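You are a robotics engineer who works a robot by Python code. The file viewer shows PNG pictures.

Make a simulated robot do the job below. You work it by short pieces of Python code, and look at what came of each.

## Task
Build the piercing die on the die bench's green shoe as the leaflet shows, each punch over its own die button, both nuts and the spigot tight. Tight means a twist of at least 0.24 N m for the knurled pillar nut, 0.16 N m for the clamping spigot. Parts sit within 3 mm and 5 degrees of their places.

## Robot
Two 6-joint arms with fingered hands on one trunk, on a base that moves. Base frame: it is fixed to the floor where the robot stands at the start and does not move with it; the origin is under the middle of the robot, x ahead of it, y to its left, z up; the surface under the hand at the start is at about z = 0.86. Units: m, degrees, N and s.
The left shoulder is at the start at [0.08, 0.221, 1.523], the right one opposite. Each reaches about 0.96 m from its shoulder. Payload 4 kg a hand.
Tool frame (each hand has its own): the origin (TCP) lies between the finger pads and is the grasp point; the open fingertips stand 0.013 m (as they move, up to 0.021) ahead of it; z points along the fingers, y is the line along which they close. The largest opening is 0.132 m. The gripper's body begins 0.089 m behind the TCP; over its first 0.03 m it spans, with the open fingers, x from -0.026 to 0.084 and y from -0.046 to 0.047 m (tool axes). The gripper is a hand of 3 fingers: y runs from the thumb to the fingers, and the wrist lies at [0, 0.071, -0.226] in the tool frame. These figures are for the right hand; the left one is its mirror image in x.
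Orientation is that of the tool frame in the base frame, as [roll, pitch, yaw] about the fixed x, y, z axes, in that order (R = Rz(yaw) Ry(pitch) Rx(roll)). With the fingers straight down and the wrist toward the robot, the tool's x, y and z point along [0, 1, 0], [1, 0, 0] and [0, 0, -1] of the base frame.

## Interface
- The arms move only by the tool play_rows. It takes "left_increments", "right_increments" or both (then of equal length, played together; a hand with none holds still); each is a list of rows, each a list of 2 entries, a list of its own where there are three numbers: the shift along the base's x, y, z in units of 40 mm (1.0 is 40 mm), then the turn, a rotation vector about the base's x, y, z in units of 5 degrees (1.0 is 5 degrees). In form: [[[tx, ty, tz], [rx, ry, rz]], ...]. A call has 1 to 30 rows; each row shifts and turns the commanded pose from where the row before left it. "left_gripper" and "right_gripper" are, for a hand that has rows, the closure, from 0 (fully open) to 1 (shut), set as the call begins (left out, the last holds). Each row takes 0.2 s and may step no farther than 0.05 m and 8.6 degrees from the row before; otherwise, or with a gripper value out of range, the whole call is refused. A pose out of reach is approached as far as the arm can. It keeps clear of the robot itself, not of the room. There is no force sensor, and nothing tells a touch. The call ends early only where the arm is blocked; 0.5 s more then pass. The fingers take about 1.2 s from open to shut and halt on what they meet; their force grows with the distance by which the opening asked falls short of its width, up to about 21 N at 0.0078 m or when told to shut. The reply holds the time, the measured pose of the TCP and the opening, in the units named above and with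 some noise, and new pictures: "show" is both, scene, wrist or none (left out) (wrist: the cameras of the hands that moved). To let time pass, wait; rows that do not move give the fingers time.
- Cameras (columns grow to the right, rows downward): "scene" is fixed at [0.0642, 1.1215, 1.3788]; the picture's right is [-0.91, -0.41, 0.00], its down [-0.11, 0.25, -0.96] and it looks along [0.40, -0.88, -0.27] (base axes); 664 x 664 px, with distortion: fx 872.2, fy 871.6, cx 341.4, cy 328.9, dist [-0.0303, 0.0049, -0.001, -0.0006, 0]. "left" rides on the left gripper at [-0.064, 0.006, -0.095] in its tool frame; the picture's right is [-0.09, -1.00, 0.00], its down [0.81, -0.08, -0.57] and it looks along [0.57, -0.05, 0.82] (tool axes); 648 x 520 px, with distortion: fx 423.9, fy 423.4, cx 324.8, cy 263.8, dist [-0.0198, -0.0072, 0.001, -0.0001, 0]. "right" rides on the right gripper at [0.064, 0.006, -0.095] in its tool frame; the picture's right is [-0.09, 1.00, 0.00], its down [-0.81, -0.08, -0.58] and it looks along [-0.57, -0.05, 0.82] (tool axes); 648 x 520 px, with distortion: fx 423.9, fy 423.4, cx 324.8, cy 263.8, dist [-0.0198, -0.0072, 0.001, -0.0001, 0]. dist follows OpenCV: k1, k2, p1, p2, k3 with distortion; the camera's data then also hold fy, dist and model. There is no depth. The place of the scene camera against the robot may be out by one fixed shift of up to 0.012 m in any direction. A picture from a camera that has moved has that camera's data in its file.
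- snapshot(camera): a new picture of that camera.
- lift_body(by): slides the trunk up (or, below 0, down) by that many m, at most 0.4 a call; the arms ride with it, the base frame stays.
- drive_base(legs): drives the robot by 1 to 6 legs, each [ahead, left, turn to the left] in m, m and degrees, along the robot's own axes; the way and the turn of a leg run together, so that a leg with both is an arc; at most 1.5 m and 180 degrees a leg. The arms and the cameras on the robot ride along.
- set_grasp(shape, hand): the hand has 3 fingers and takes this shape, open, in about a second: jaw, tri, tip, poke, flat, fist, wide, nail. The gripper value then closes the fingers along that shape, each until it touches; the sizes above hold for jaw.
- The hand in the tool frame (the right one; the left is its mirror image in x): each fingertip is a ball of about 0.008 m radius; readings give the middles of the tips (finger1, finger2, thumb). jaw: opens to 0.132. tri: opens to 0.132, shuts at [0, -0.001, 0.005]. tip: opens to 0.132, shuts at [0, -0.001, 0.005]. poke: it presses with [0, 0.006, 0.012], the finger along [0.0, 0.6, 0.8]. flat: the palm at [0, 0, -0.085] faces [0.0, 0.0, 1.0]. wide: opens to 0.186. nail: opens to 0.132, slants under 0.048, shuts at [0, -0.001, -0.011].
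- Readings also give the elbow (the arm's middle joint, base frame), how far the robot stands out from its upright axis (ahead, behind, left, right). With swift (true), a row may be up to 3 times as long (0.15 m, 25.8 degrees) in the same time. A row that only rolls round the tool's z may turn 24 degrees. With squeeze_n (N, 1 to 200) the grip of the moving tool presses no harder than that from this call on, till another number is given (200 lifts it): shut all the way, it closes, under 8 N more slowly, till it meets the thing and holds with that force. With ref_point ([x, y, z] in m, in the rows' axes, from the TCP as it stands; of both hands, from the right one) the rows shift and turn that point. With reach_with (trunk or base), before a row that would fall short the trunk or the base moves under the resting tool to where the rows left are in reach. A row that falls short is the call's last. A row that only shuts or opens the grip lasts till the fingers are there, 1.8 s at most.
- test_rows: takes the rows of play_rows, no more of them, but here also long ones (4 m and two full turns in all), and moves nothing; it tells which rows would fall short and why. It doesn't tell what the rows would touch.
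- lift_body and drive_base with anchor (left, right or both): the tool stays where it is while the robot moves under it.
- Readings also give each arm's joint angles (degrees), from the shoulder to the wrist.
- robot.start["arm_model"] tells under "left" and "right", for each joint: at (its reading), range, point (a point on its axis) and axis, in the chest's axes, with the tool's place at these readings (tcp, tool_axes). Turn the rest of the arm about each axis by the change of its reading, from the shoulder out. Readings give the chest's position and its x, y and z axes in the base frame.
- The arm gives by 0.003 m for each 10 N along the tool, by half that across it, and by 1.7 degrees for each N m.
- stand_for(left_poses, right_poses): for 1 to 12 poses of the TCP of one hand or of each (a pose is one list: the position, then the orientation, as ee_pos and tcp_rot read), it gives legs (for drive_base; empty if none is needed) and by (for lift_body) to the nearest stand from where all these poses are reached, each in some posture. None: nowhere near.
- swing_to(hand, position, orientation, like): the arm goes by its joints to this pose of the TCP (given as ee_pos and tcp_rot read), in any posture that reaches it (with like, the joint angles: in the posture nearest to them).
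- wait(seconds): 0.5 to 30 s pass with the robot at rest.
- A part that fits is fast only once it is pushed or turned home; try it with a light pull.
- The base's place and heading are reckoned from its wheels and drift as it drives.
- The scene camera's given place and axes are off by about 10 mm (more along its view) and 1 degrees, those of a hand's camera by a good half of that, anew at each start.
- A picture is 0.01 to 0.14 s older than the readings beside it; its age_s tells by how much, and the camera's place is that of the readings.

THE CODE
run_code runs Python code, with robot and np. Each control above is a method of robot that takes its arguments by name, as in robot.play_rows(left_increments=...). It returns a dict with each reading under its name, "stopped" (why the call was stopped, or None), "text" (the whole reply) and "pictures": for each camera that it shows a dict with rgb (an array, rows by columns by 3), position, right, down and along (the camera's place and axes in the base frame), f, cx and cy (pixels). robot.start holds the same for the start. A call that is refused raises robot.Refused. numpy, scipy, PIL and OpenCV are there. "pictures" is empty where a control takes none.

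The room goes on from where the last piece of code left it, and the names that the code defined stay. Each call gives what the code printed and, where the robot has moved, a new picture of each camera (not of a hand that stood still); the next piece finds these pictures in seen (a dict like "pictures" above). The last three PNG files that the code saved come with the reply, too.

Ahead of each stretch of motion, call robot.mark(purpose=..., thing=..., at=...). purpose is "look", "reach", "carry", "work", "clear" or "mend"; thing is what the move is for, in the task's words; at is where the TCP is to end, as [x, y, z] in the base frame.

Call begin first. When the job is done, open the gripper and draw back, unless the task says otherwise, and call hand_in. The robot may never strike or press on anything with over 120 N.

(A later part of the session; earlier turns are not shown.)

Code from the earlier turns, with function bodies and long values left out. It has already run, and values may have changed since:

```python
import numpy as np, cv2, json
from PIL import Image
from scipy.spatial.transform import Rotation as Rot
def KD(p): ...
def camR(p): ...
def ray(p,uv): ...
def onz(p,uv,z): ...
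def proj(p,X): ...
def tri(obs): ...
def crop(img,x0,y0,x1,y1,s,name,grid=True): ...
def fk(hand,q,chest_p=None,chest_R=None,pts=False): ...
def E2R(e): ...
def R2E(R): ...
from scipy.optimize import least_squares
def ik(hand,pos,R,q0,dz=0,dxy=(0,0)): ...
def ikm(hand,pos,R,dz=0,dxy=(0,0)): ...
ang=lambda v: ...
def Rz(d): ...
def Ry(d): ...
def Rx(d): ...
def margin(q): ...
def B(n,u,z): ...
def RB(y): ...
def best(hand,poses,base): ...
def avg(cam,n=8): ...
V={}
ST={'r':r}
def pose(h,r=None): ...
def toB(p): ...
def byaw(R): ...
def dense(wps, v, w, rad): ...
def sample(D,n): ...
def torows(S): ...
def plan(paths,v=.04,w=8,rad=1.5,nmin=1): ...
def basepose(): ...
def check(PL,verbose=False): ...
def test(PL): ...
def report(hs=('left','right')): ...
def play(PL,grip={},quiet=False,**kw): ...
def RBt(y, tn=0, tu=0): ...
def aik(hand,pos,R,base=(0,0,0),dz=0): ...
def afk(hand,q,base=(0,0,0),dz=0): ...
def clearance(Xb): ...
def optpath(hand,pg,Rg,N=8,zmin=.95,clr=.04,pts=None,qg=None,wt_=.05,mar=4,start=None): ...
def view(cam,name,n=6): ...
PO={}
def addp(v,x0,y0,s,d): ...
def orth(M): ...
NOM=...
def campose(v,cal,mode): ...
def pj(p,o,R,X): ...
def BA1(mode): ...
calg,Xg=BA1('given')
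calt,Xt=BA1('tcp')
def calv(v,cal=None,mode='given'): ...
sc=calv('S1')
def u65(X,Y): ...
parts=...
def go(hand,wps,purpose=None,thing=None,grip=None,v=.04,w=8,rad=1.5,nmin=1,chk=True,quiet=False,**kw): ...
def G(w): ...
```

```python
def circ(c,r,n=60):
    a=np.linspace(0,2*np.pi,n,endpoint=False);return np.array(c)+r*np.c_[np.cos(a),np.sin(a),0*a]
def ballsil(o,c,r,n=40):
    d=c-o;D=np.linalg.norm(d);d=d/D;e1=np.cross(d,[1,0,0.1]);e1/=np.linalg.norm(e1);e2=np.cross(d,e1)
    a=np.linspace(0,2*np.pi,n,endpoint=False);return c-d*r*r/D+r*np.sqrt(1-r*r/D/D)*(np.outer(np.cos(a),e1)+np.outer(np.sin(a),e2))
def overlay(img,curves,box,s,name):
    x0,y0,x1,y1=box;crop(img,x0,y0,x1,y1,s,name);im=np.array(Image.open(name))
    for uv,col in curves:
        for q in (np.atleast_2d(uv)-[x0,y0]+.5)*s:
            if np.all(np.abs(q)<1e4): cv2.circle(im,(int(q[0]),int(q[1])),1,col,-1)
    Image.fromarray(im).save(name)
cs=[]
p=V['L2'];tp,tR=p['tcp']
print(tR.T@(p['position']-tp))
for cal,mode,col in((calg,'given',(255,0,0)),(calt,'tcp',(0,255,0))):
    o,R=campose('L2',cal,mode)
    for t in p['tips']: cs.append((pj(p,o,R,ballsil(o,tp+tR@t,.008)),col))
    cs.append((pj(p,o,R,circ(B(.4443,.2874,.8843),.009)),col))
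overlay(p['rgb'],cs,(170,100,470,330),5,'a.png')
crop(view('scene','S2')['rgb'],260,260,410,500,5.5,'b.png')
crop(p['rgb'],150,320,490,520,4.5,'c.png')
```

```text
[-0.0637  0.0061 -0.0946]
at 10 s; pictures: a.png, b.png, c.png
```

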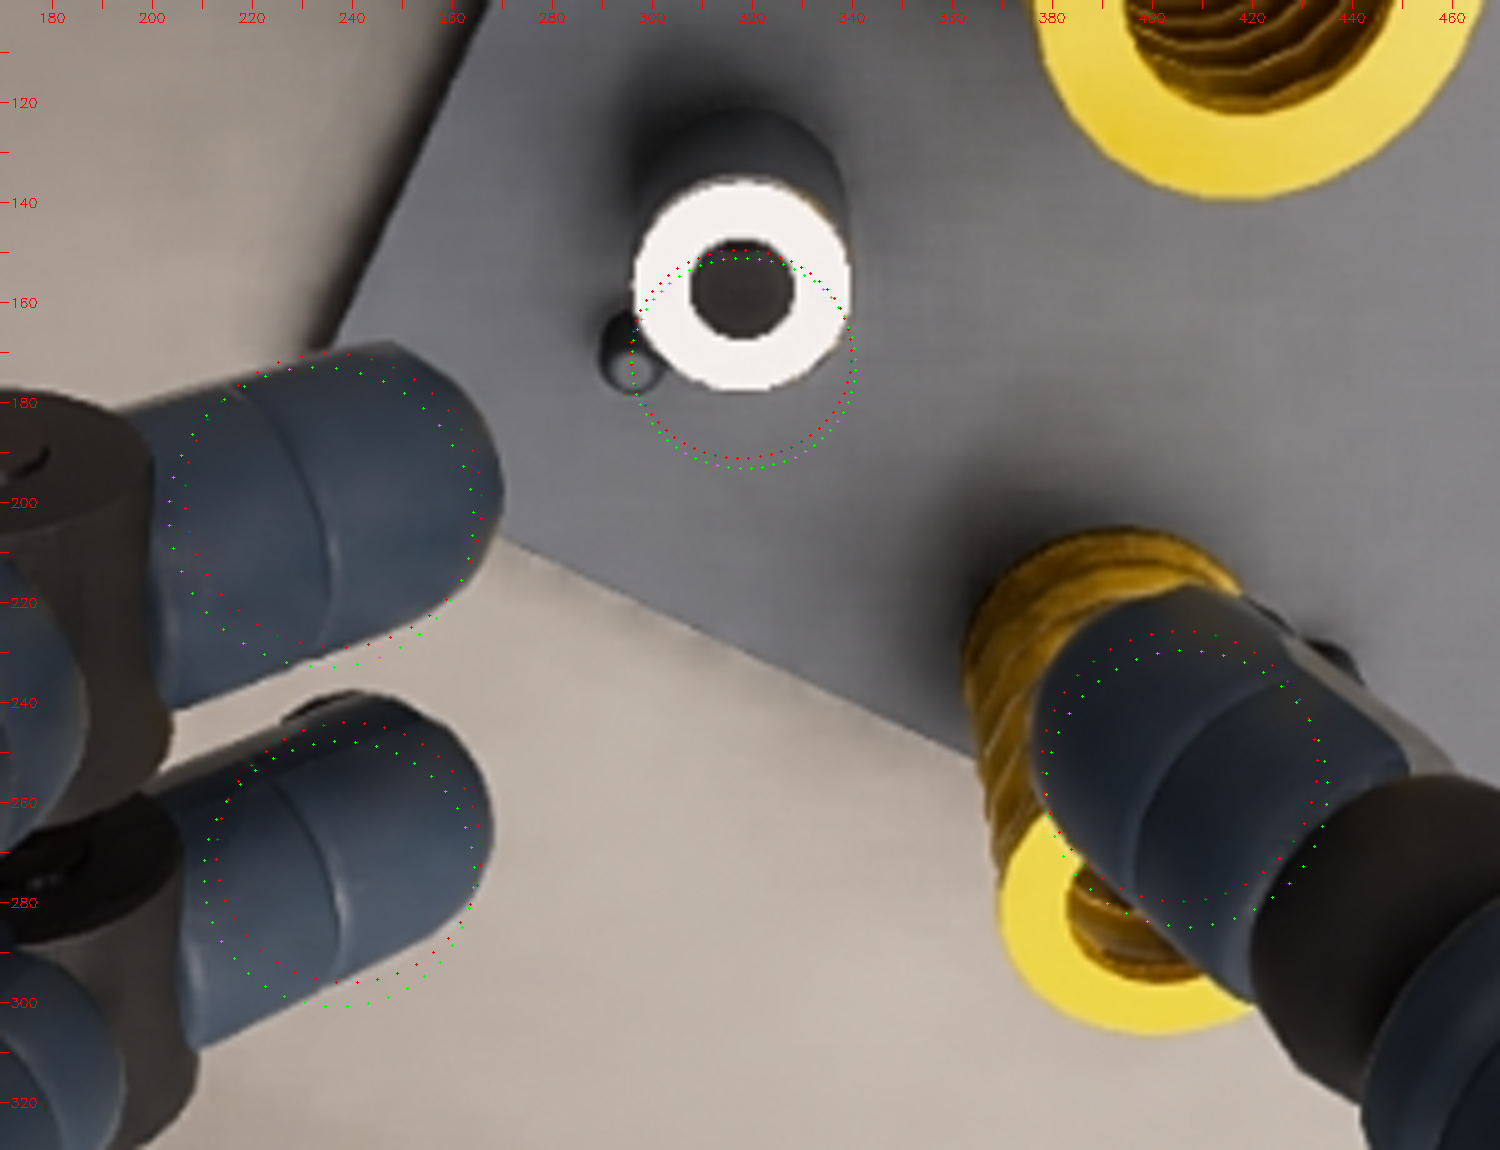

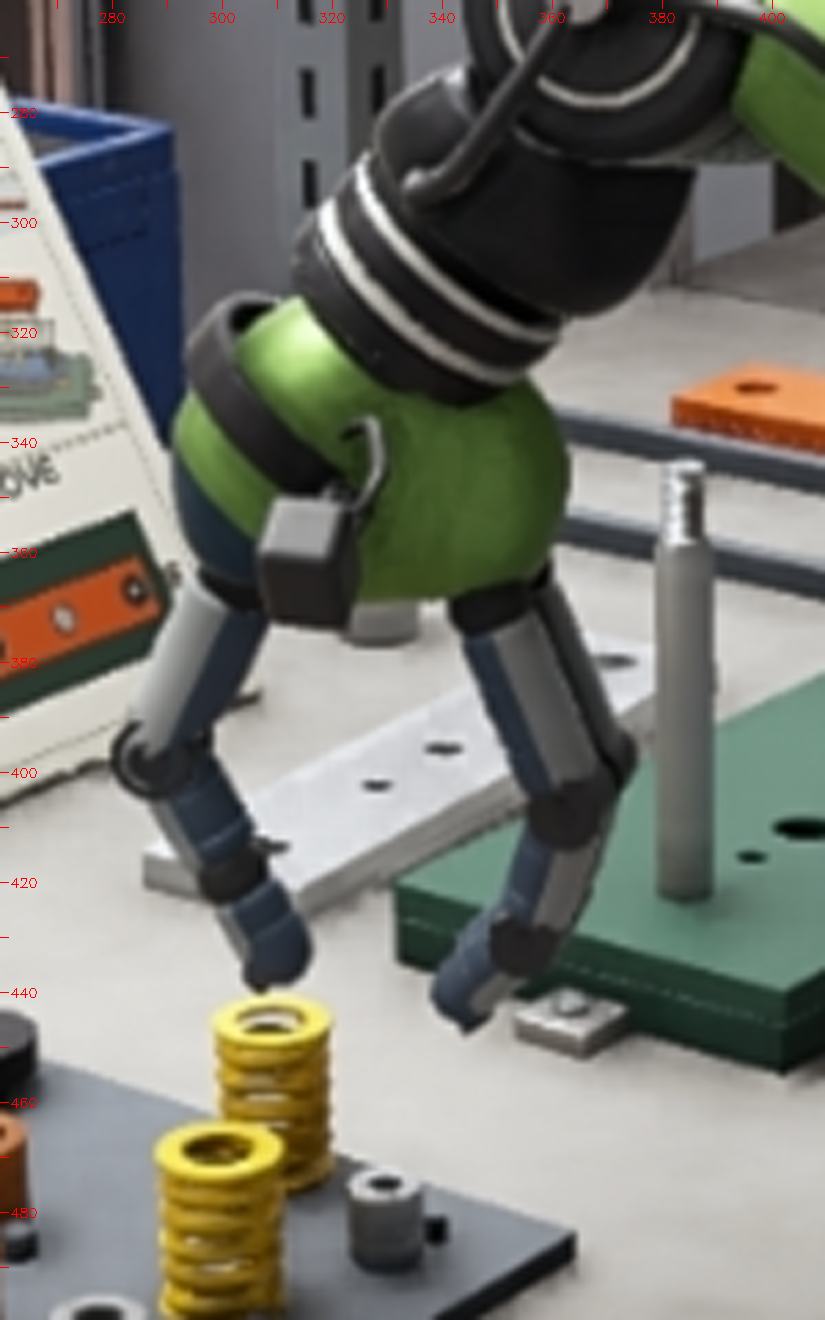

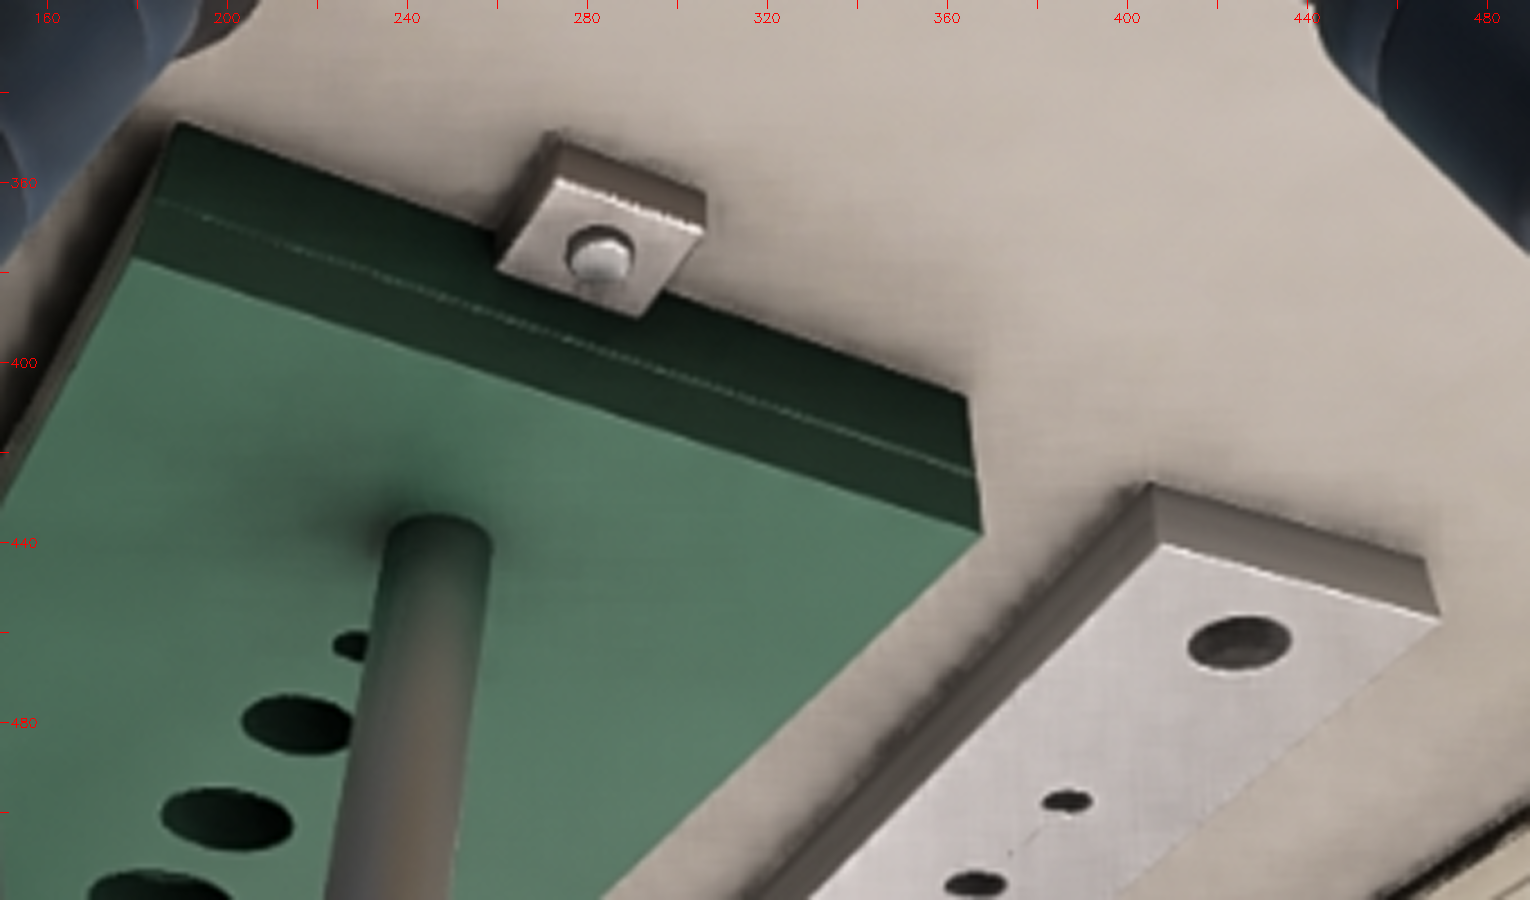

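```python
addp('L2',150,320,4.5,dict(shoe_fl=(983,533),shoe_nl=(133,256),sh_s=(298,724),sh_m=(227,819),alu_nl=(1160,544),alu_fl=(1441,621),alu_L=(1240,643),alu_s=(1067,801),alu_m=(976,884),clampL=(600,262)))
addp('L2',170,100,5,dict(bs_top=(742,289)))
addp('L2',0,0,2.4,dict(sprA=(1014,224),spB=(1381,410)))
addp('S1',150,425,6.5,dict(bs_top=(1170,327),sprA=(975,287),spB=(679,267),clampL=(1388,108)))
addp('S1',300,220,4,dict(shoe_nl=(413,882)))
TIPO=[('L2',0,(240,198.7)),('L2',1,(241.2,264.5)),('L2',2,(404.5,245.8))]
def BA2(mode,sv=(.0007,.001),tips=True,verbose=True):
    names=[k for k in PO if len(PO[k])>1]
    X0=np.array([tri([(V[v],uv) for v,uv in PO[k].items()])[0] for k in names])
    hv=sorted({v for k in names for v in PO[k] if V[v].get('hand')}); vs=hv+['S1']
    groups=[[i for i,k in enumerate(names) if k.startswith(g) and k!='shoe_frb'] for g in('blk','alu','sh','or')]
    nv=len(hv)*6
    def unpack(x):
        cal={h:x[6*i:6*i+6] for i,h in enumerate(('scene','left','right'))};dv=dict(zip(hv,x[18:18+nv].reshape(-1,6)))
        cp={}
        for v in vs:
            o,R=campose(v,cal,mode)
            if v in dv:
                Q=Rot.from_rotvec(dv[v][3:]).as_matrix();c=V[v]['tcp'][0];o=c+Q@(o-c)+dv[v][:3];R=Q@R
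            cp[v]=(o,R)
        return cal,dv,cp,x[18+nv:].reshape(-1,3)
    def f(x,det=False):
        cal,dv,cp,X=unpack(x);res=[]
        for v in vs:
            ii=[i for i,k in enumerate(names) if v in PO[k]]
            e=pj(V[v],*cp[v],X[ii])-np.array([PO[names[i]][v] for i in ii]);res.append(e.ravel()/.4)
            if det: print(v,'rms',e.std().round(2),[(names[i],ee.round(1)) for i,ee in zip(ii,e) if np.linalg.norm(ee)>1.2])
        for g in groups: res.append((X[g,2]-X[g,2].mean())/.0002)
        if tips:
            for v,i,uv in TIPO:
                h=V[v]['hand'];o=NOM[h][0]+NOM[h][1]@cal[h][:3];R=NOM[h][1]@Rot.from_rotvec(cal[h][3:]).as_matrix()
                e=pj(V[v],o,R,V[v]['tips'][i])[0]-uv;res.append(e/3)
                if det: print('tip',v,i,e)
        res+=[cal['scene']/([.012]*3+[.017]*3),cal['left']/([.005]*3+[.009]*3),cal['right']/([.005]*3+[.009]*3)]
        res+=[d/([sv[0]]*3+[sv[1]]*3) for d in dv.values()]
        return np.concatenate(res)
    s=least_squares(f,np.r_[np.zeros(18+nv),X0.ravel()],x_scale=.001);f(s.x,verbose)
    cal,dv,cp,X=unpack(s.x)
    print(mode,s.cost);print(s.x[:18].reshape(3,6)*np.array([1000]*3+[57.3]*3))
    if verbose:
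        for v in dv: print(v,dv[v]*np.array([1000]*3+[57.3]*3))
    return cal,dv,cp,dict(zip(names,X))
Rg=BA2('given');Rt=BA2('tcp')
for k in('bs_top','sprA','spB','sh_s','sh_m','pilR','shoe_frb'): print(k,toB(Rg[3][k]),toB(Rt[3][k]))
```

```text
L0 rms 0.14 []
L1 rms 0.27 []
L2 rms 0.13 []
R0 rms 0.17 []
R1 rms 0.17 []
S1 rms 0.4 [('blk_fl', array([-0.8, -1.7]))]
tip L2 0 [-0.9512 -3.19  ]
tip L2 1 [0.3897 1.1219]
tip L2 2 [1.3663 2.9518]
given 58.980065253108194
[[ 0.7125  4.6401  1.0856  0.1473  0.512   1.0466]
 [ 0.113   2.1199 -7.1197  0.0487  0.2908 -0.0393]
 [ 1.7232 -0.5356 -1.7414  0.1599 -0.9665  0.6759]]
L0 [ 0.2011 -0.1529 -0.2541 -0.0033  0.0019  0.0335]
L1 [-0.0666  0.1642  0.2665  0.0255 -0.0064 -0.0313]
L2 [-0.2059 -0.1145 -0.0179  0.0136  0.0115  0.0133]
R0 [ 0.0401  0.0716  0.1619 -0.0129  0.0064 -0.0112]
R1 [ 0.0338  0.0319 -0.1403 -0.0104  0.0112 -0.0027]
L0 rms 0.14 []
L1 rms 0.27 []
L2 rms 0.13 []
R0 rms 0.17 []
R1 rms 0.17 []
S1 rms 0.41 [('blk_fl', array([-0.8, -1.7]))]
tip L2 0 [-1.931  -4.4094]
tip L2 1 [-0.4616  0.6336]
tip L2 2 [2.0312 2.3048]
tcp 62.255397325067754
[[ 0.9886  4.2536  0.7927  0.1469  0.4998  1.0241]
 [ 0.1253  2.1514 -5.9404 -0.0052  0.3012 -0.0404]
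 [ 1.9424  0.1589 -1.0023  0.0721 -0.9694  0.5527]]
L0 [ 0.0696  0.4674  0.3299  0.0071 -0.0049  0.0518]
L1 [-0.0862  0.179  -0.7342  0.0251  0.0173 -0.0519]
L2 [ 0.248  -0.3552  0.4007  0.0111 -0.0111  0.018 ]
R0 [-0.0358 -0.195   0.5278 -0.0264  0.014   0.0083]
R1 [-0.192  -0.0961 -0.5096 -0.0154  0.0247 -0.021 ]
bs_top [0.4412 0.2926 0.8877] [0.4418 0.2918 0.8876]
sprA [0.4575 0.3337 0.9078] [0.4581 0.3329 0.9077]
spB [0.5321 0.3362 0.8933] [0.5325 0.3355 0.8932]
sh_s [0.4866 0.0368 0.8849] [0.4874 0.0353 0.8847]
sh_m [0.4857 0.0009 0.8849] [ 0.4865 -0.0007  0.8848]
pilR [ 0.4834 -0.0938  1.0064] [ 0.4842 -0.0954  1.0062]
shoe_frb [ 0.5517 -0.135   0.8604] [ 0.5526 -0.1364  0.8602]
at 10 s; pictures: none, as the robot has not moved
```

```python
CAL=Rg[0]
def tcp_from(p,h):
    R=camR(p)@NOM[h][1].T; return np.array(p['position'])-R@NOM[h][0],R
CUR={}
def true(h):
    if CUR.get(h,(None,))[0] is not ST['r']:
        p=robot.snapshot(camera=h)['pictures'][h]; CUR[h]=(ST['r'],tcp_from(p,h))
    return CUR[h][1]
def pose_read(h,r=None):
    r=r or ST['r']; return np.array(r[h+'_ee_pos']),E2R(r[h+'_tcp_rot'])
def pose(h,r=None): return true(h)
def view(cam,name,n=5):
    p=avg(cam,n)
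    if cam!='scene':
        p['tcp']=pose_read(cam);p['tips']=np.array(ST['r'][cam+'_fingertips']);p['hand']=cam;p['tt']=tcp_from(p,cam)
    V[name]=p;return p
for k,p in V.items():
    if p.get('hand'): p['tt']=tcp_from(p,p['hand'])
def grip(h,g,**kw):
    r=robot.play_rows(**{h+'_increments':[[[0,0,0],[0,0,0]]],h+'_gripper':float(g)},**kw);ST['r']=r
    print('w',r[h+'_grip_width'],r[h+'_fingertips'],r['stopped'],r['time']);return r
report(['left'])
c=Rg[3]['bs_top'];R=RBt(-68)
tgt=c+[0,0,.001]-R@[0,.002,0]
go('left',[(tgt+[0,0,.025],R),(tgt,R)],'reach','small die button',v=.025)
p=view('left','L3');crop(p['rgb'],170,130,490,380,4.5,'a.png')
```

```text
left B [0.4452 0.2887 0.9463] byaw 291.90 z [ 0.0033  0.0032 -1.    ] w 0.0313 [-8.2, -4.9, 0.0, 105.7, -12.7, -62.4, -160.7]
t 10.2 stopped None base [-0.0008, -0.0015, 0.1] chest z 1.5219
left B [0.4429 0.2923 0.8884] byaw 291.91 z [-0.0012  0.0041 -1.    ] w 0.0315 [-7.5, -5.0, 0.0, 96.3, -13.5, -53.1, -159.0]
t 11.4 stopped None base [-0.0008, -0.0015, 0.1] chest z 1.5219
  err mm [-0.2249 -0.9711 -0.2577] deg [ 0.243   0.0135 -0.0923]
at 11 s; pictures: scene, left, a.png
```

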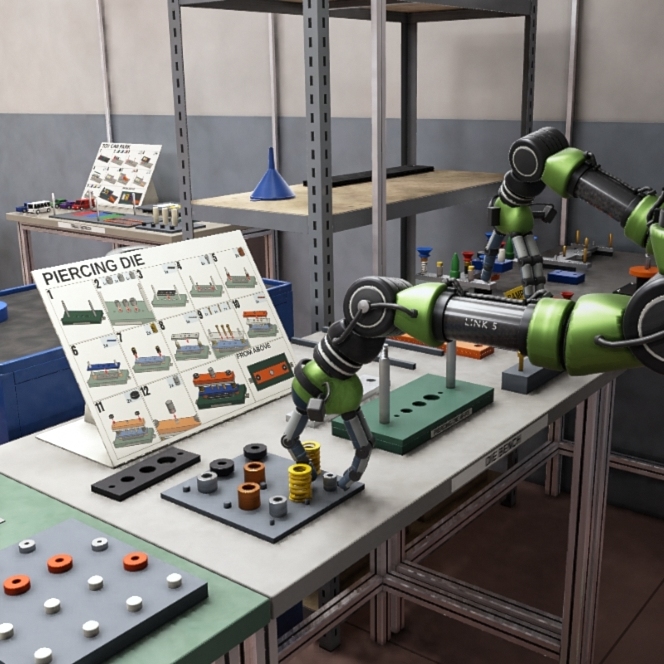

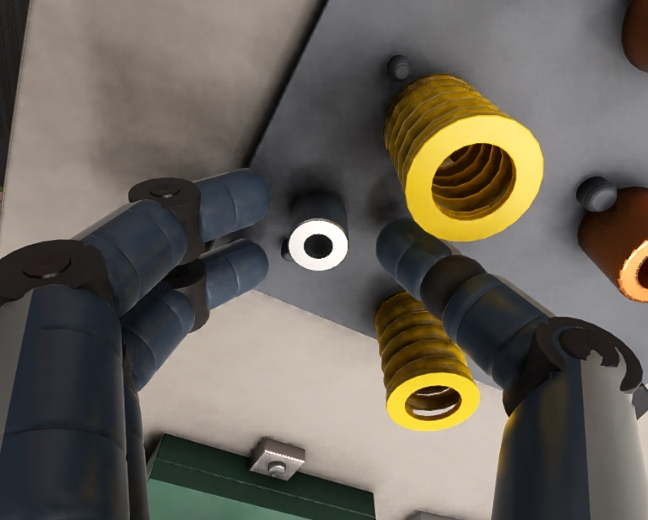

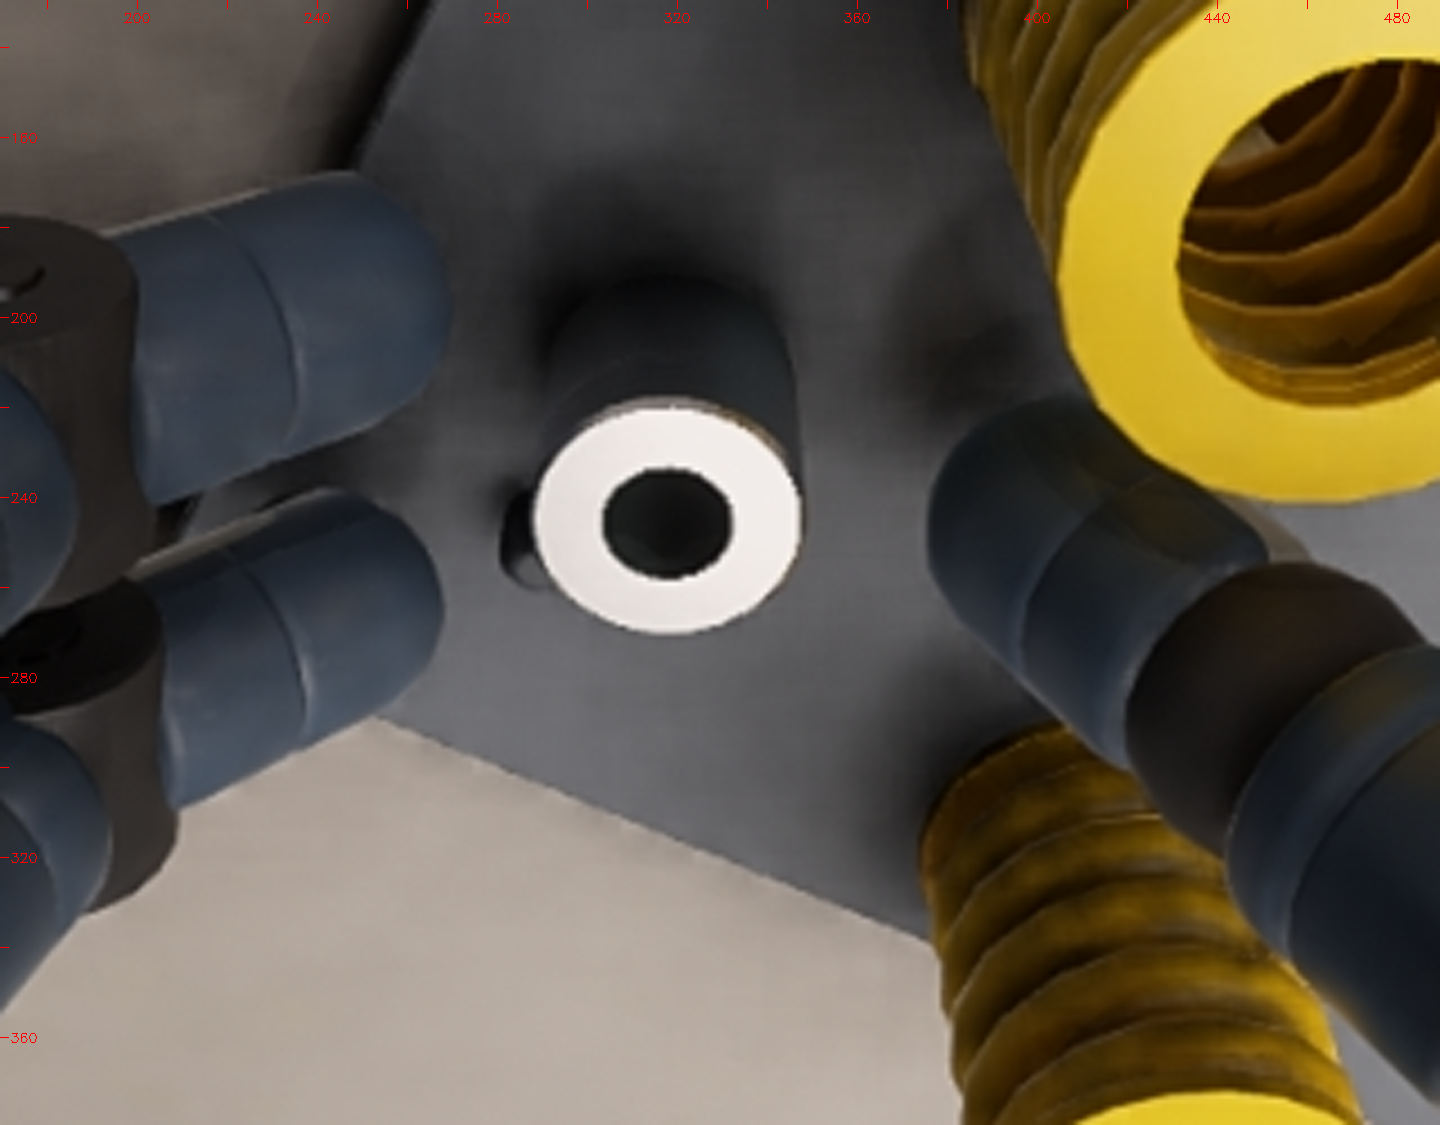

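```python
from scipy.ndimage import map_coordinates, gaussian_filter1d
DV=dict(Rg[1])
def cam(v):
    o,R=campose(v,CAL,'given')
    return o,R
def rays(p,R,uv):
    K,D=KD(p);n=cv2.undistortPoints(np.array(uv,float).reshape(-1,1,2),K,D).reshape(-1,2)
    return np.c_[n,np.ones(len(n))]@R.T
def bp(v,uv,z):
    o,R=cam(v);d=rays(V[v],R,uv);return (o+d*((z-o[2])/d[:,2])[:,None]).squeeze()
def pv(v,X): return pj(V[v],*cam(v),X)
def edges(img,uv,nrm,srch,sign=0,thr=4):
    ts=np.arange(-srch-1,srch+1.01,.25);P=uv[:,None,:]+nrm[:,None,:]*ts[None,:,None]
    I=np.stack([map_coordinates(img[:,:,c].astype(float),[P[...,1],P[...,0]],order=1,mode='nearest') for c in range(3)],-1)
    g=gaussian_filter1d(I,2.5,axis=1,order=1)*4
    m=np.linalg.norm(g,axis=2)/1.73 if sign==0 else g.mean(2)*sign
    m2=m[:,4:-4];k=m2.argmax(1)+4;i=np.arange(len(uv));a,b,c=m[i,k-1],m[i,k],m[i,k+1]
    t=ts[k]+.25*np.clip((a-c)/(2*(a-2*b+c)-1e-9),-1,1)
    H,W=img.shape[:2];E=uv+nrm*t[:,None]
    ok=(b>thr)&(k>4)&(k<len(ts)-5)&(E[:,0]>2)&(E[:,0]<W-3)&(E[:,1]>2)&(E[:,1]<H-3)
    return E,ok
def cres(p,o,R,E,c,r,Rc=None):
    d=rays(p,R,E)
    if Rc is not None: d=d@Rc;o=(o-c)@Rc;c=np.zeros(3)
    t=(c[2]-o[2])/d[:,2];X=o+d*t[:,None]-c;rho=np.hypot(X[:,0],X[:,1]);e=X[:,:2]/rho[:,None]
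    # px per metre along the image normal
    n3=np.c_[e,-(e*d[:,:2]).sum(1)/d[:,2]];Rl=R if Rc is None else Rc.T@R
    gr=np.linalg.norm((n3@Rl)[:,:2],axis=1)*t/p['f']
    return (rho-r)/gr
def fitc(v,c,r,srch=(4,2,1.5),sign=0,arc=None,fixr=False,freez=False,n=72,thr=4,camp=None,ver=True):
    p=V[v];o,R=camp or cam(v);c=np.array(c,float)
    for s in srch:
        uv=pj(p,o,R,circ(c,r,n));tg=np.roll(uv,-1,0)-np.roll(uv,1,0);nr=np.c_[tg[:,1],-tg[:,0]];nr/=np.linalg.norm(nr,axis=1,keepdims=True)
        nr*=np.sign((nr*(uv-uv.mean(0))).sum(1))[:,None]
        E,ok=edges(p['rgb'],uv,nr,s,sign,thr)
        if arc is not None:
            a=np.degrees(np.arctan2(nr[:,1],nr[:,0]));ok&=np.any([(a-a0)%360<=(a1-a0) for a0,a1 in np.reshape(arc,(-1,2))],axis=0)
        E=E[ok]
        def un(x): return np.array([x[0],x[1],x[2] if freez else c[2]]),(r if fixr or freez else x[2])
        sol=least_squares(lambda x:cres(p,o,R,E,*un(x)),[c[0],c[1],c[2] if freez else r],loss='cauchy',f_scale=.3 if s<3 else .8,x_scale=.001)
        c,r=un(sol.x)
    e=cres(p,o,R,E,c,r);inl=np.abs(e)<.7
    if ver: print(v,'B',toB(c)*1000,'dia %.2f'%(r*2000),'n %d/%d rms %.2f'%(inl.sum(),n,e[inl].std()))
    return c,r,E[inl]
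CO={}
def addc(name,v,c,r,**kw):
    c,r,E=fitc(v,c,r,**kw);CO.setdefault(name,{'obs':{}});CO[name]['obs'][v]=E;CO[name]['c']=c;CO[name]['r']=r;return c,r,E
for v,uv in(('L2',(318,157)),('L3',(318,245))):
    addc('bs_in',v,bp(v,uv,.8877),.0042,sign=1);addc('bs_out',v,bp(v,uv,.8877),.0087,sign=-1)
for v,uv in(('L2',(422,93)),('L3',(473,180))):
    addc('sprA_in',v,bp(v,uv,.9078),.009,srch=(6,3,1.5),sign=1)
addc('sprB_in','L3',bp('L3',(433,403),.9078),.009,srch=(6,3,1.5),sign=1)
addc('spB_in','L2',bp('L2',(575,170),.893),.0095,srch=(6,3,1.5),sign=1)
overlay(V['L3']['rgb'],[(CO[k]['obs']['L3'],(255,0,0)) for k in CO if 'L3' in CO[k]['obs']],(260,100,560,440),3.5,'a.png')
```

```text
L2 B [441.4559 292.6501 887.7   ] dia 8.32 n 72/72 rms 0.13
L2 B [441.4219 292.7037 887.7   ] dia 17.15 n 72/72 rms 0.19
L3 B [441.3738 292.3754 887.7   ] dia 8.40 n 72/72 rms 0.11
L3 B [441.3596 292.3733 887.7   ] dia 17.03 n 72/72 rms 0.14
L2 B [458.0471 333.3073 907.8   ] dia 17.71 n 72/72 rms 0.10
L3 B [457.8506 332.9252 907.8   ] dia 17.69 n 72/72 rms 0.14
L3 B [493.6942 268.5102 907.8   ] dia 17.52 n 72/72 rms 0.14
L2 B [533.0885 335.9052 893.    ] dia 17.74 n 69/72 rms 0.24
at 11 s; pictures: a.png
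```

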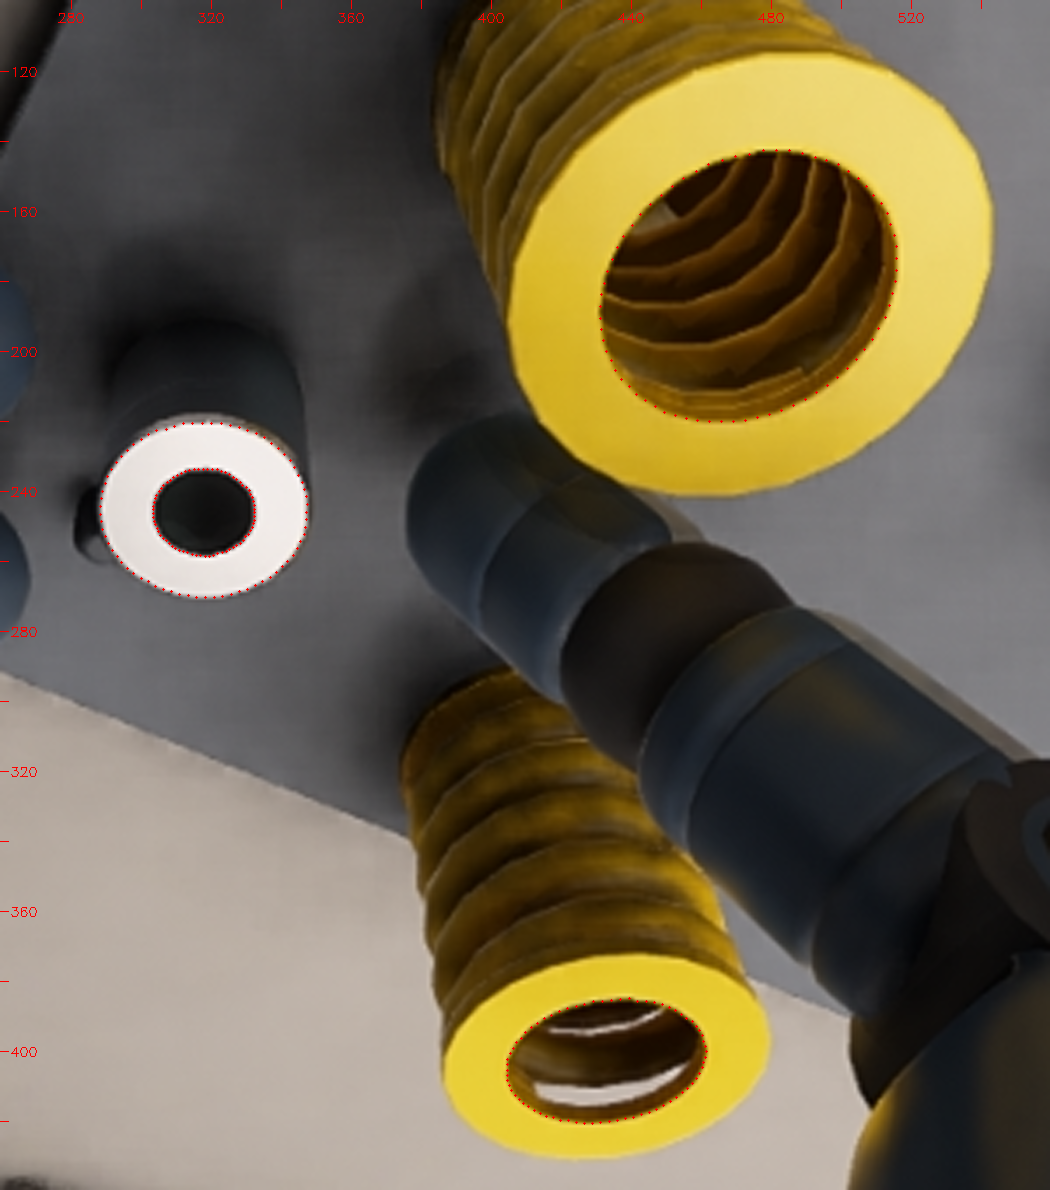

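```python
robot.mark(purpose='reach',thing='small die button',at=list(map(float,pose('left')[0])))
grip('left',1)
p=view('left','L4');crop(p['rgb'],170,130,490,380,4.5,'a.png')
fitc('L4',bp('L4',(318,245),.8877),.0042,sign=1,srch=(6,3,1.5));
```

```text
w 0.0093 [[-0.0116, 0.0113, 0.0047], [0.012, 0.0133, 0.0048], [0.0001, -0.0093, 0.0023]] None 13.3
L4 B [439.9967 292.2953 887.7   ] dia 10.53 n 6/72 rms 0.30
at 13 s; pictures: scene, left, a.png
```

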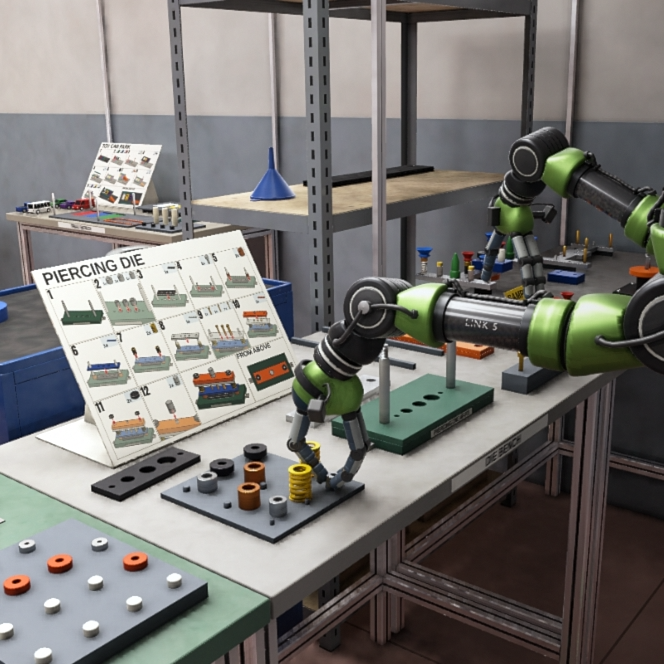

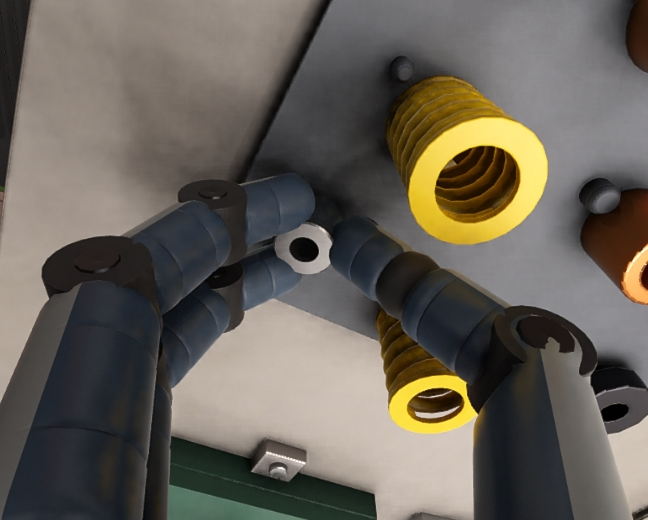

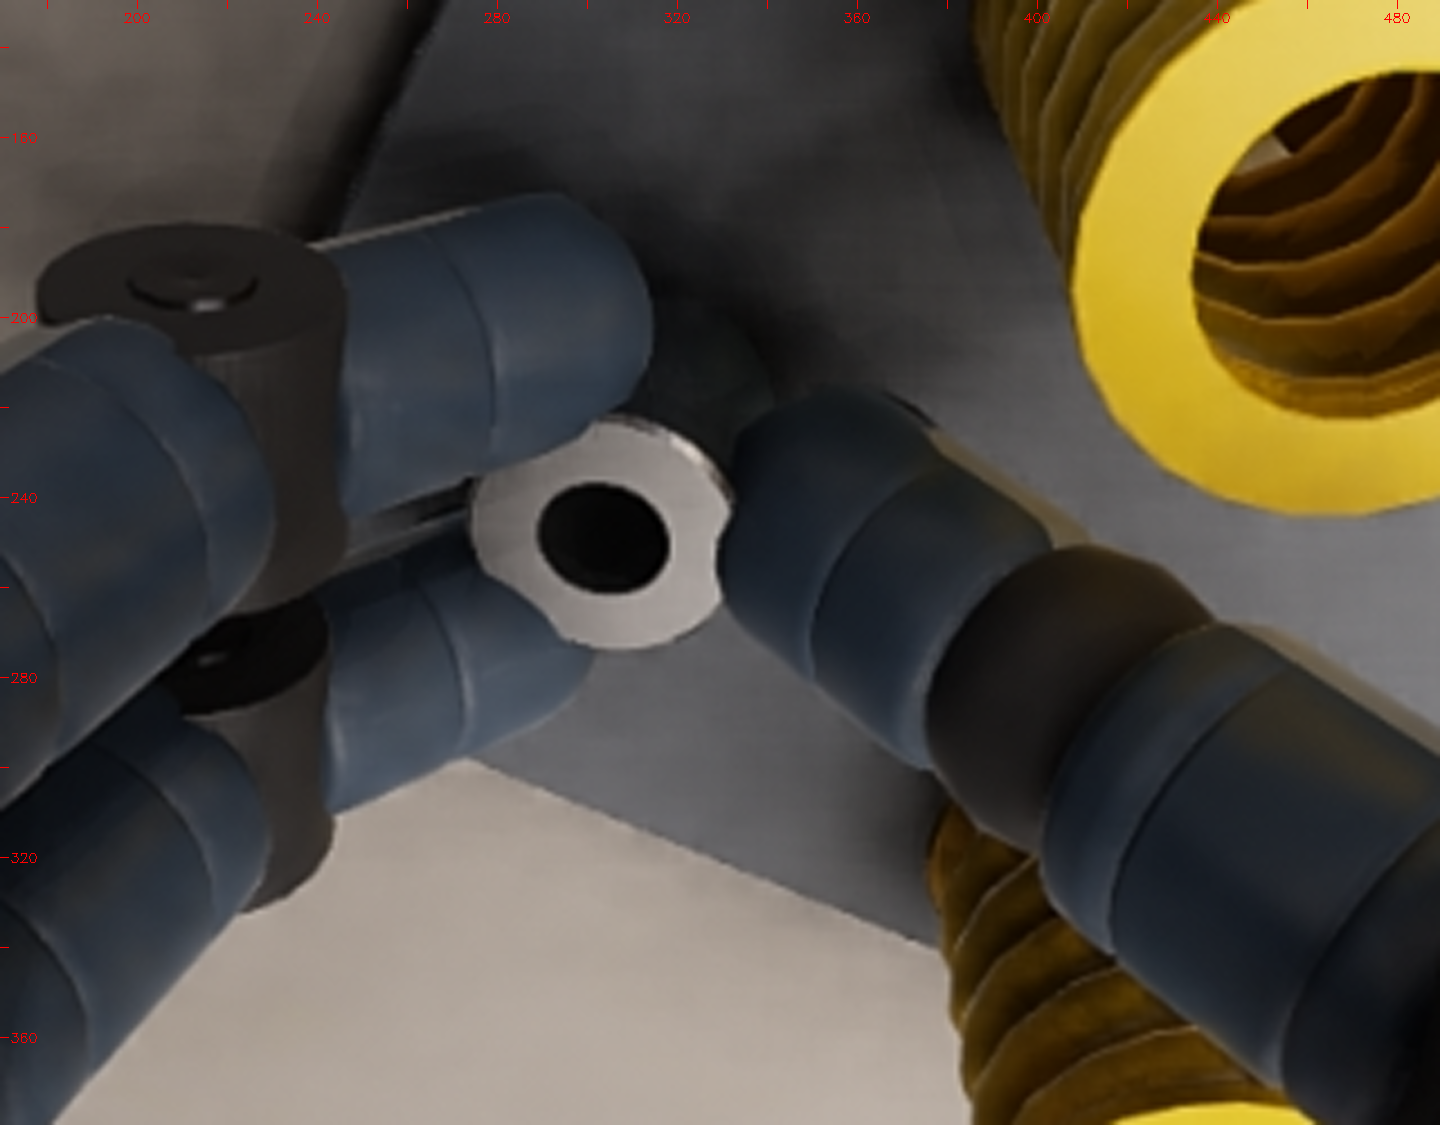

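```python
def tiltR(a): return Rot.from_rotvec([a[0],a[1],0]).as_matrix()
def fitring(v,c,rs,signs,a0=(0,0),srch=(3,1.5,1.2),fixr=True,arcs=None,n=72,dzs=None,ver=True,prior=None):
    # coaxial circles of known radii: centre and tilt free
    p=V[v];o,R=cam(v);x=np.r_[c,a0,0.];dzs=dzs or [0]*len(rs)
    for s in srch:
        Es=[]
        for j,(r,sg) in enumerate(zip(rs,signs)):
            Q=tiltR(x[3:5]);uv=pj(p,o,R,x[:3]+circ([0,0,dzs[j]],r,n)@Q.T);tg=np.roll(uv,-1,0)-np.roll(uv,1,0);nr=np.c_[tg[:,1],-tg[:,0]];nr/=np.linalg.norm(nr,axis=1,keepdims=True)
            nr*=np.sign((nr*(uv-uv.mean(0))).sum(1))[:,None];E,ok=edges(p['rgb'],uv,nr,s,sg)
            if arcs and arcs[j] is not None:
                a=np.degrees(np.arctan2(nr[:,1],nr[:,0]));ok&=np.any([(a-b0)%360<=(b1-b0) for b0,b1 in np.reshape(arcs[j],(-1,2))],axis=0)
            Es.append(E[ok])
        def f(x):
            Q=tiltR(x[3:5]);res=[cres(p,o,R,E,x[:3]+Q[:,2]*dz,r,Q)-x[5]*sg for E,r,sg,dz in zip(Es,rs,signs,dzs)]+[[x[5]/.1*.15]]
            if prior is not None: res.append([(x[2]-prior[0])/prior[1]*.15])
            return np.concatenate(res)
        sol=least_squares(f,x,loss='cauchy',f_scale=.3,x_scale=[.001]*3+[.05]*2+[.1]);x=sol.x
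    tp,tR=p['tt'];ax=tiltR(x[3:5])[:,2];e=f(x)
    if ver: print(v,'B',toB(x[:3])*1000,'tool',tR.T@(x[:3]-tp)*1000,'lean B deg',np.degrees(toB(ax)[:2]),'lean tool',np.degrees(tR.T@ax)[:2],'inl',(abs(e)<.6).sum(),len(e),'rms %.2f'%e[abs(e)<.6].std(),'bias %.2f'%x[5])
    return x[:3],ax,Es
c,r_,E=fitc('L4',bp('L4',(303.5,249),.8877),.0042,sign=1)
c,ax,Es=fitring('L4',c,[.0042],[1])
c,ax,Es=fitring('L4',c,[.0042,.0085],[1,-1],a0=Rot.align_vectors([ax],[[0,0,1]])[0].as_rotvec()[:2],arcs=[None,[(50,100),(170,215),(-85,-30)]])
fitring('L3',bp('L3',(318,245),.8877),[.0042,.0085],[1,-1]);
overlay(V['L4']['rgb'],[(E,(255,0,0)) for E in Es]+[(pv('L4',c-ax*.02+circ([0,0,0],.009)@Rot.align_vectors([ax],[[0,0,1]])[0].as_matrix().T),(0,255,0))],(250,170,370,290),9,'a.png')
crop(view('scene','S2')['rgb'],290,440,380,510,12,'b.png');report(['left'])
```

```text
L4 B [437.6346 289.7095 887.7   ] dia 8.48 n 69/72 rms 0.41
L4 B [437.0796 291.0566 889.9953] tool [-0.7112  5.4028 -1.8092] lean B deg [-6.4709 -4.0421] lean tool [1.1477 7.5897] inl 73 73 rms 0.08 bias -0.00
L4 B [437.2052 290.7597 889.4951] tool [-0.3872  5.3961 -1.3101] lean B deg [-6.5688 -3.4616] lean tool [0.5725 7.4642] inl 98 98 rms 0.11 bias 0.02
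L3 B [441.3347 292.4399 887.8147] tool [-0.6609  1.3888  0.6206] lean B deg [0.0303 0.0742] lean tool [-0.2996 -0.0811] inl 145 145 rms 0.13 bias -0.01
left B [0.4424 0.2924 0.8882] byaw 291.88 z [-0.0025  0.0026 -1.    ] w 0.0093 [-7.4, -5.0, 0.0, 96.2, -13.3, -53.2, -159.2]
t 13.3 stopped None base [-0.0008, -0.0015, 0.1] chest z 1.5218
at 13 s; pictures: a.png, b.png
```

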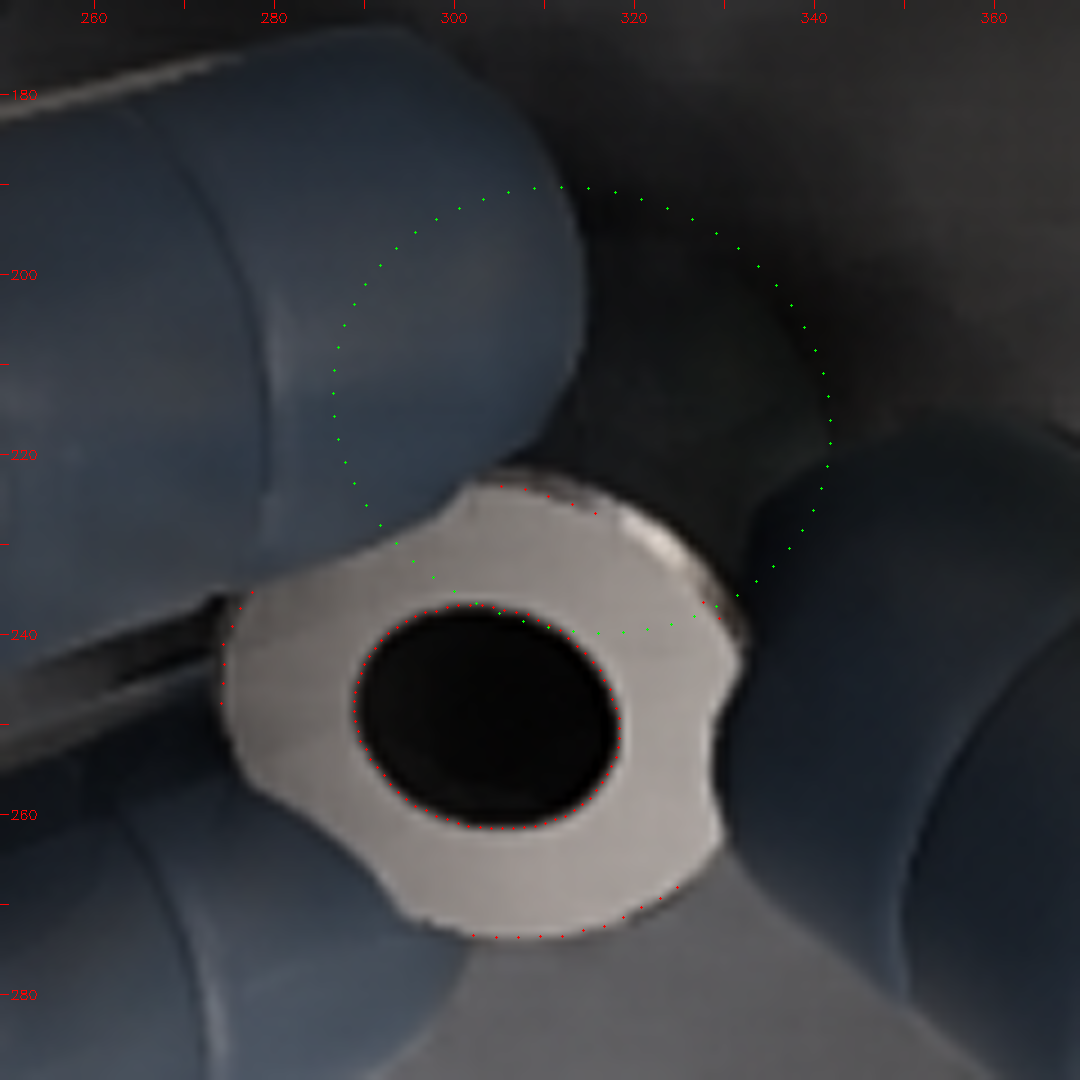

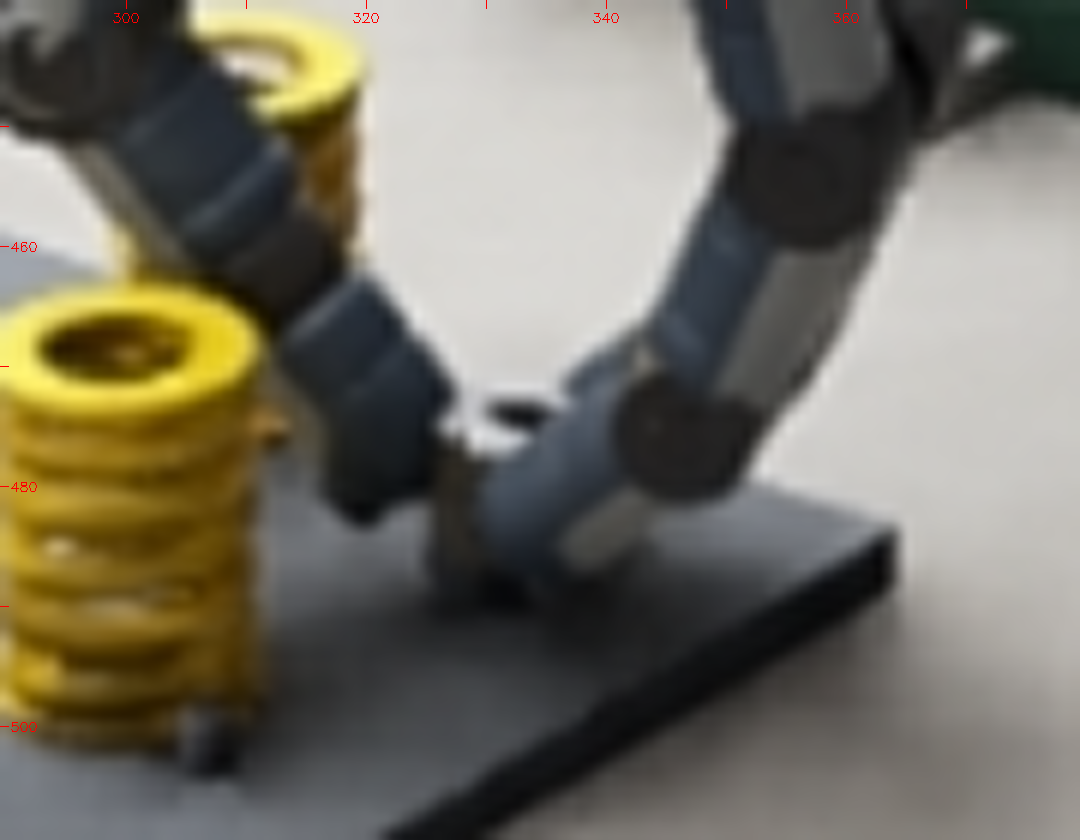

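```python
def upright(Rn,axt):
    a=Rn@axt;v=np.cross(a,[0,0,1.]);s=np.linalg.norm(v)
    return Rot.from_rotvec(v/max(s,1e-9)*np.arctan2(s,a[2])).as_matrix()@Rn
def inhand(v,c,ax):
    tp,tR=V[v]['tt'];return tR.T@(c-tp),tR.T@ax
ct,axt=inhand('L4',c,ax)
hole=Rg[3]['sh_s'];R=upright(RBt(-47),axt);tgt=hole+[0,0,.02+.03]-R@ct
p0,R0_=pose('left')
wps=[(p0+[0,0,.045],R0_),(B(.45,.21,1.02),RBt(-60)),(B(.465,.11,1.05),upright(RBt(-52),axt)),(B(.482,.04,1.04),R),(tgt+[0,0,.05],R),(tgt,R)]
PL=plan({'left':wps},rad=1.0);check(PL)
HP=np.array([[.012,.013,.008],[-.012,.013,.008],[0,-.012,.008],[0,0,.022],[0,-.03,-.02],[0,-.05,-.045],[.012,.05,-.045],[-.012,.05,-.045],[-.07,.006,-.092],[-.08,.006,-.10],[0,-.04,-.1],[-.025,-.025,-.11]])
print([round(clearance(toB(p+HP@R_.T)).min(),3) for p,R_ in PL['left']])
```

```text
left 13 margins [12, 11, 13, 18, 24, 29, 26, 20, 17, 16, 19, 24, 29, 30] end [ -40.   15.    0.   81.  -30.  -85. -110.]
[np.float64(0.172), np.float64(0.172), np.float64(0.162), np.float64(0.14), np.float64(0.113), np.float64(0.084), np.float64(0.052), np.float64(0.031), np.float64(0.024), np.float64(0.029), np.float64(0.03), np.float64(0.024), np.float64(0.025), np.float64(0.025)]
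at 13 s; pictures: none, as the robot has not moved
```

```python
PIL_=[np.array([.489,.095]),np.array([.484,-.094])]
def clearance(Xb):
    dl=-((Xb[:,0]-.725)*.86-(Xb[:,2]-.86)*.51); du=np.maximum(-.02-Xb[:,1],Xb[:,1]-.41)
    out=[np.maximum(dl,du)]
    for c in PIL_: out.append(np.maximum(np.linalg.norm(Xb[:,:2]-c,axis=1)-.008,Xb[:,2]-1.007))
    return np.array(out).min(0)
PL=plan({'left':wps},v=.035,rad=1.0)
print([float(round(clearance(toB(p+HP@R_.T)).min(),3)) for p,R_ in PL['left']])
go('left',wps,'carry','small die button',v=.035,rad=1.0)
print(ST['r']['left_fingertips'])
p=view('left','L5');crop(p['rgb'],130,60,560,420,3.5,'a.png')
```

```text
[0.181, 0.181, 0.175, 0.158, 0.135, 0.112, 0.085, 0.056, 0.029, 0.018, 0.024, 0.032, 0.031, 0.033, 0.033, 0.031]
left B [0.4912 0.0386 0.9329] byaw 313.03 z [-0.089 -0.1   -0.991] w 0.0085 [-39.9, 15.4, 0.0, 80.3, -30.2, -83.8, -109.6]
t 16.9 stopped None base [-0.0008, -0.0015, 0.1] chest z 1.5215
  err mm [ 0.4901 -1.4071 -0.0134] deg [-0.2085  0.0806 -0.0095]
[[-0.0118, 0.0097, 0.004], [0.0121, 0.0105, 0.005], [0.0001, -0.0111, 0.003]]
at 17 s; pictures: scene, left, a.png
```

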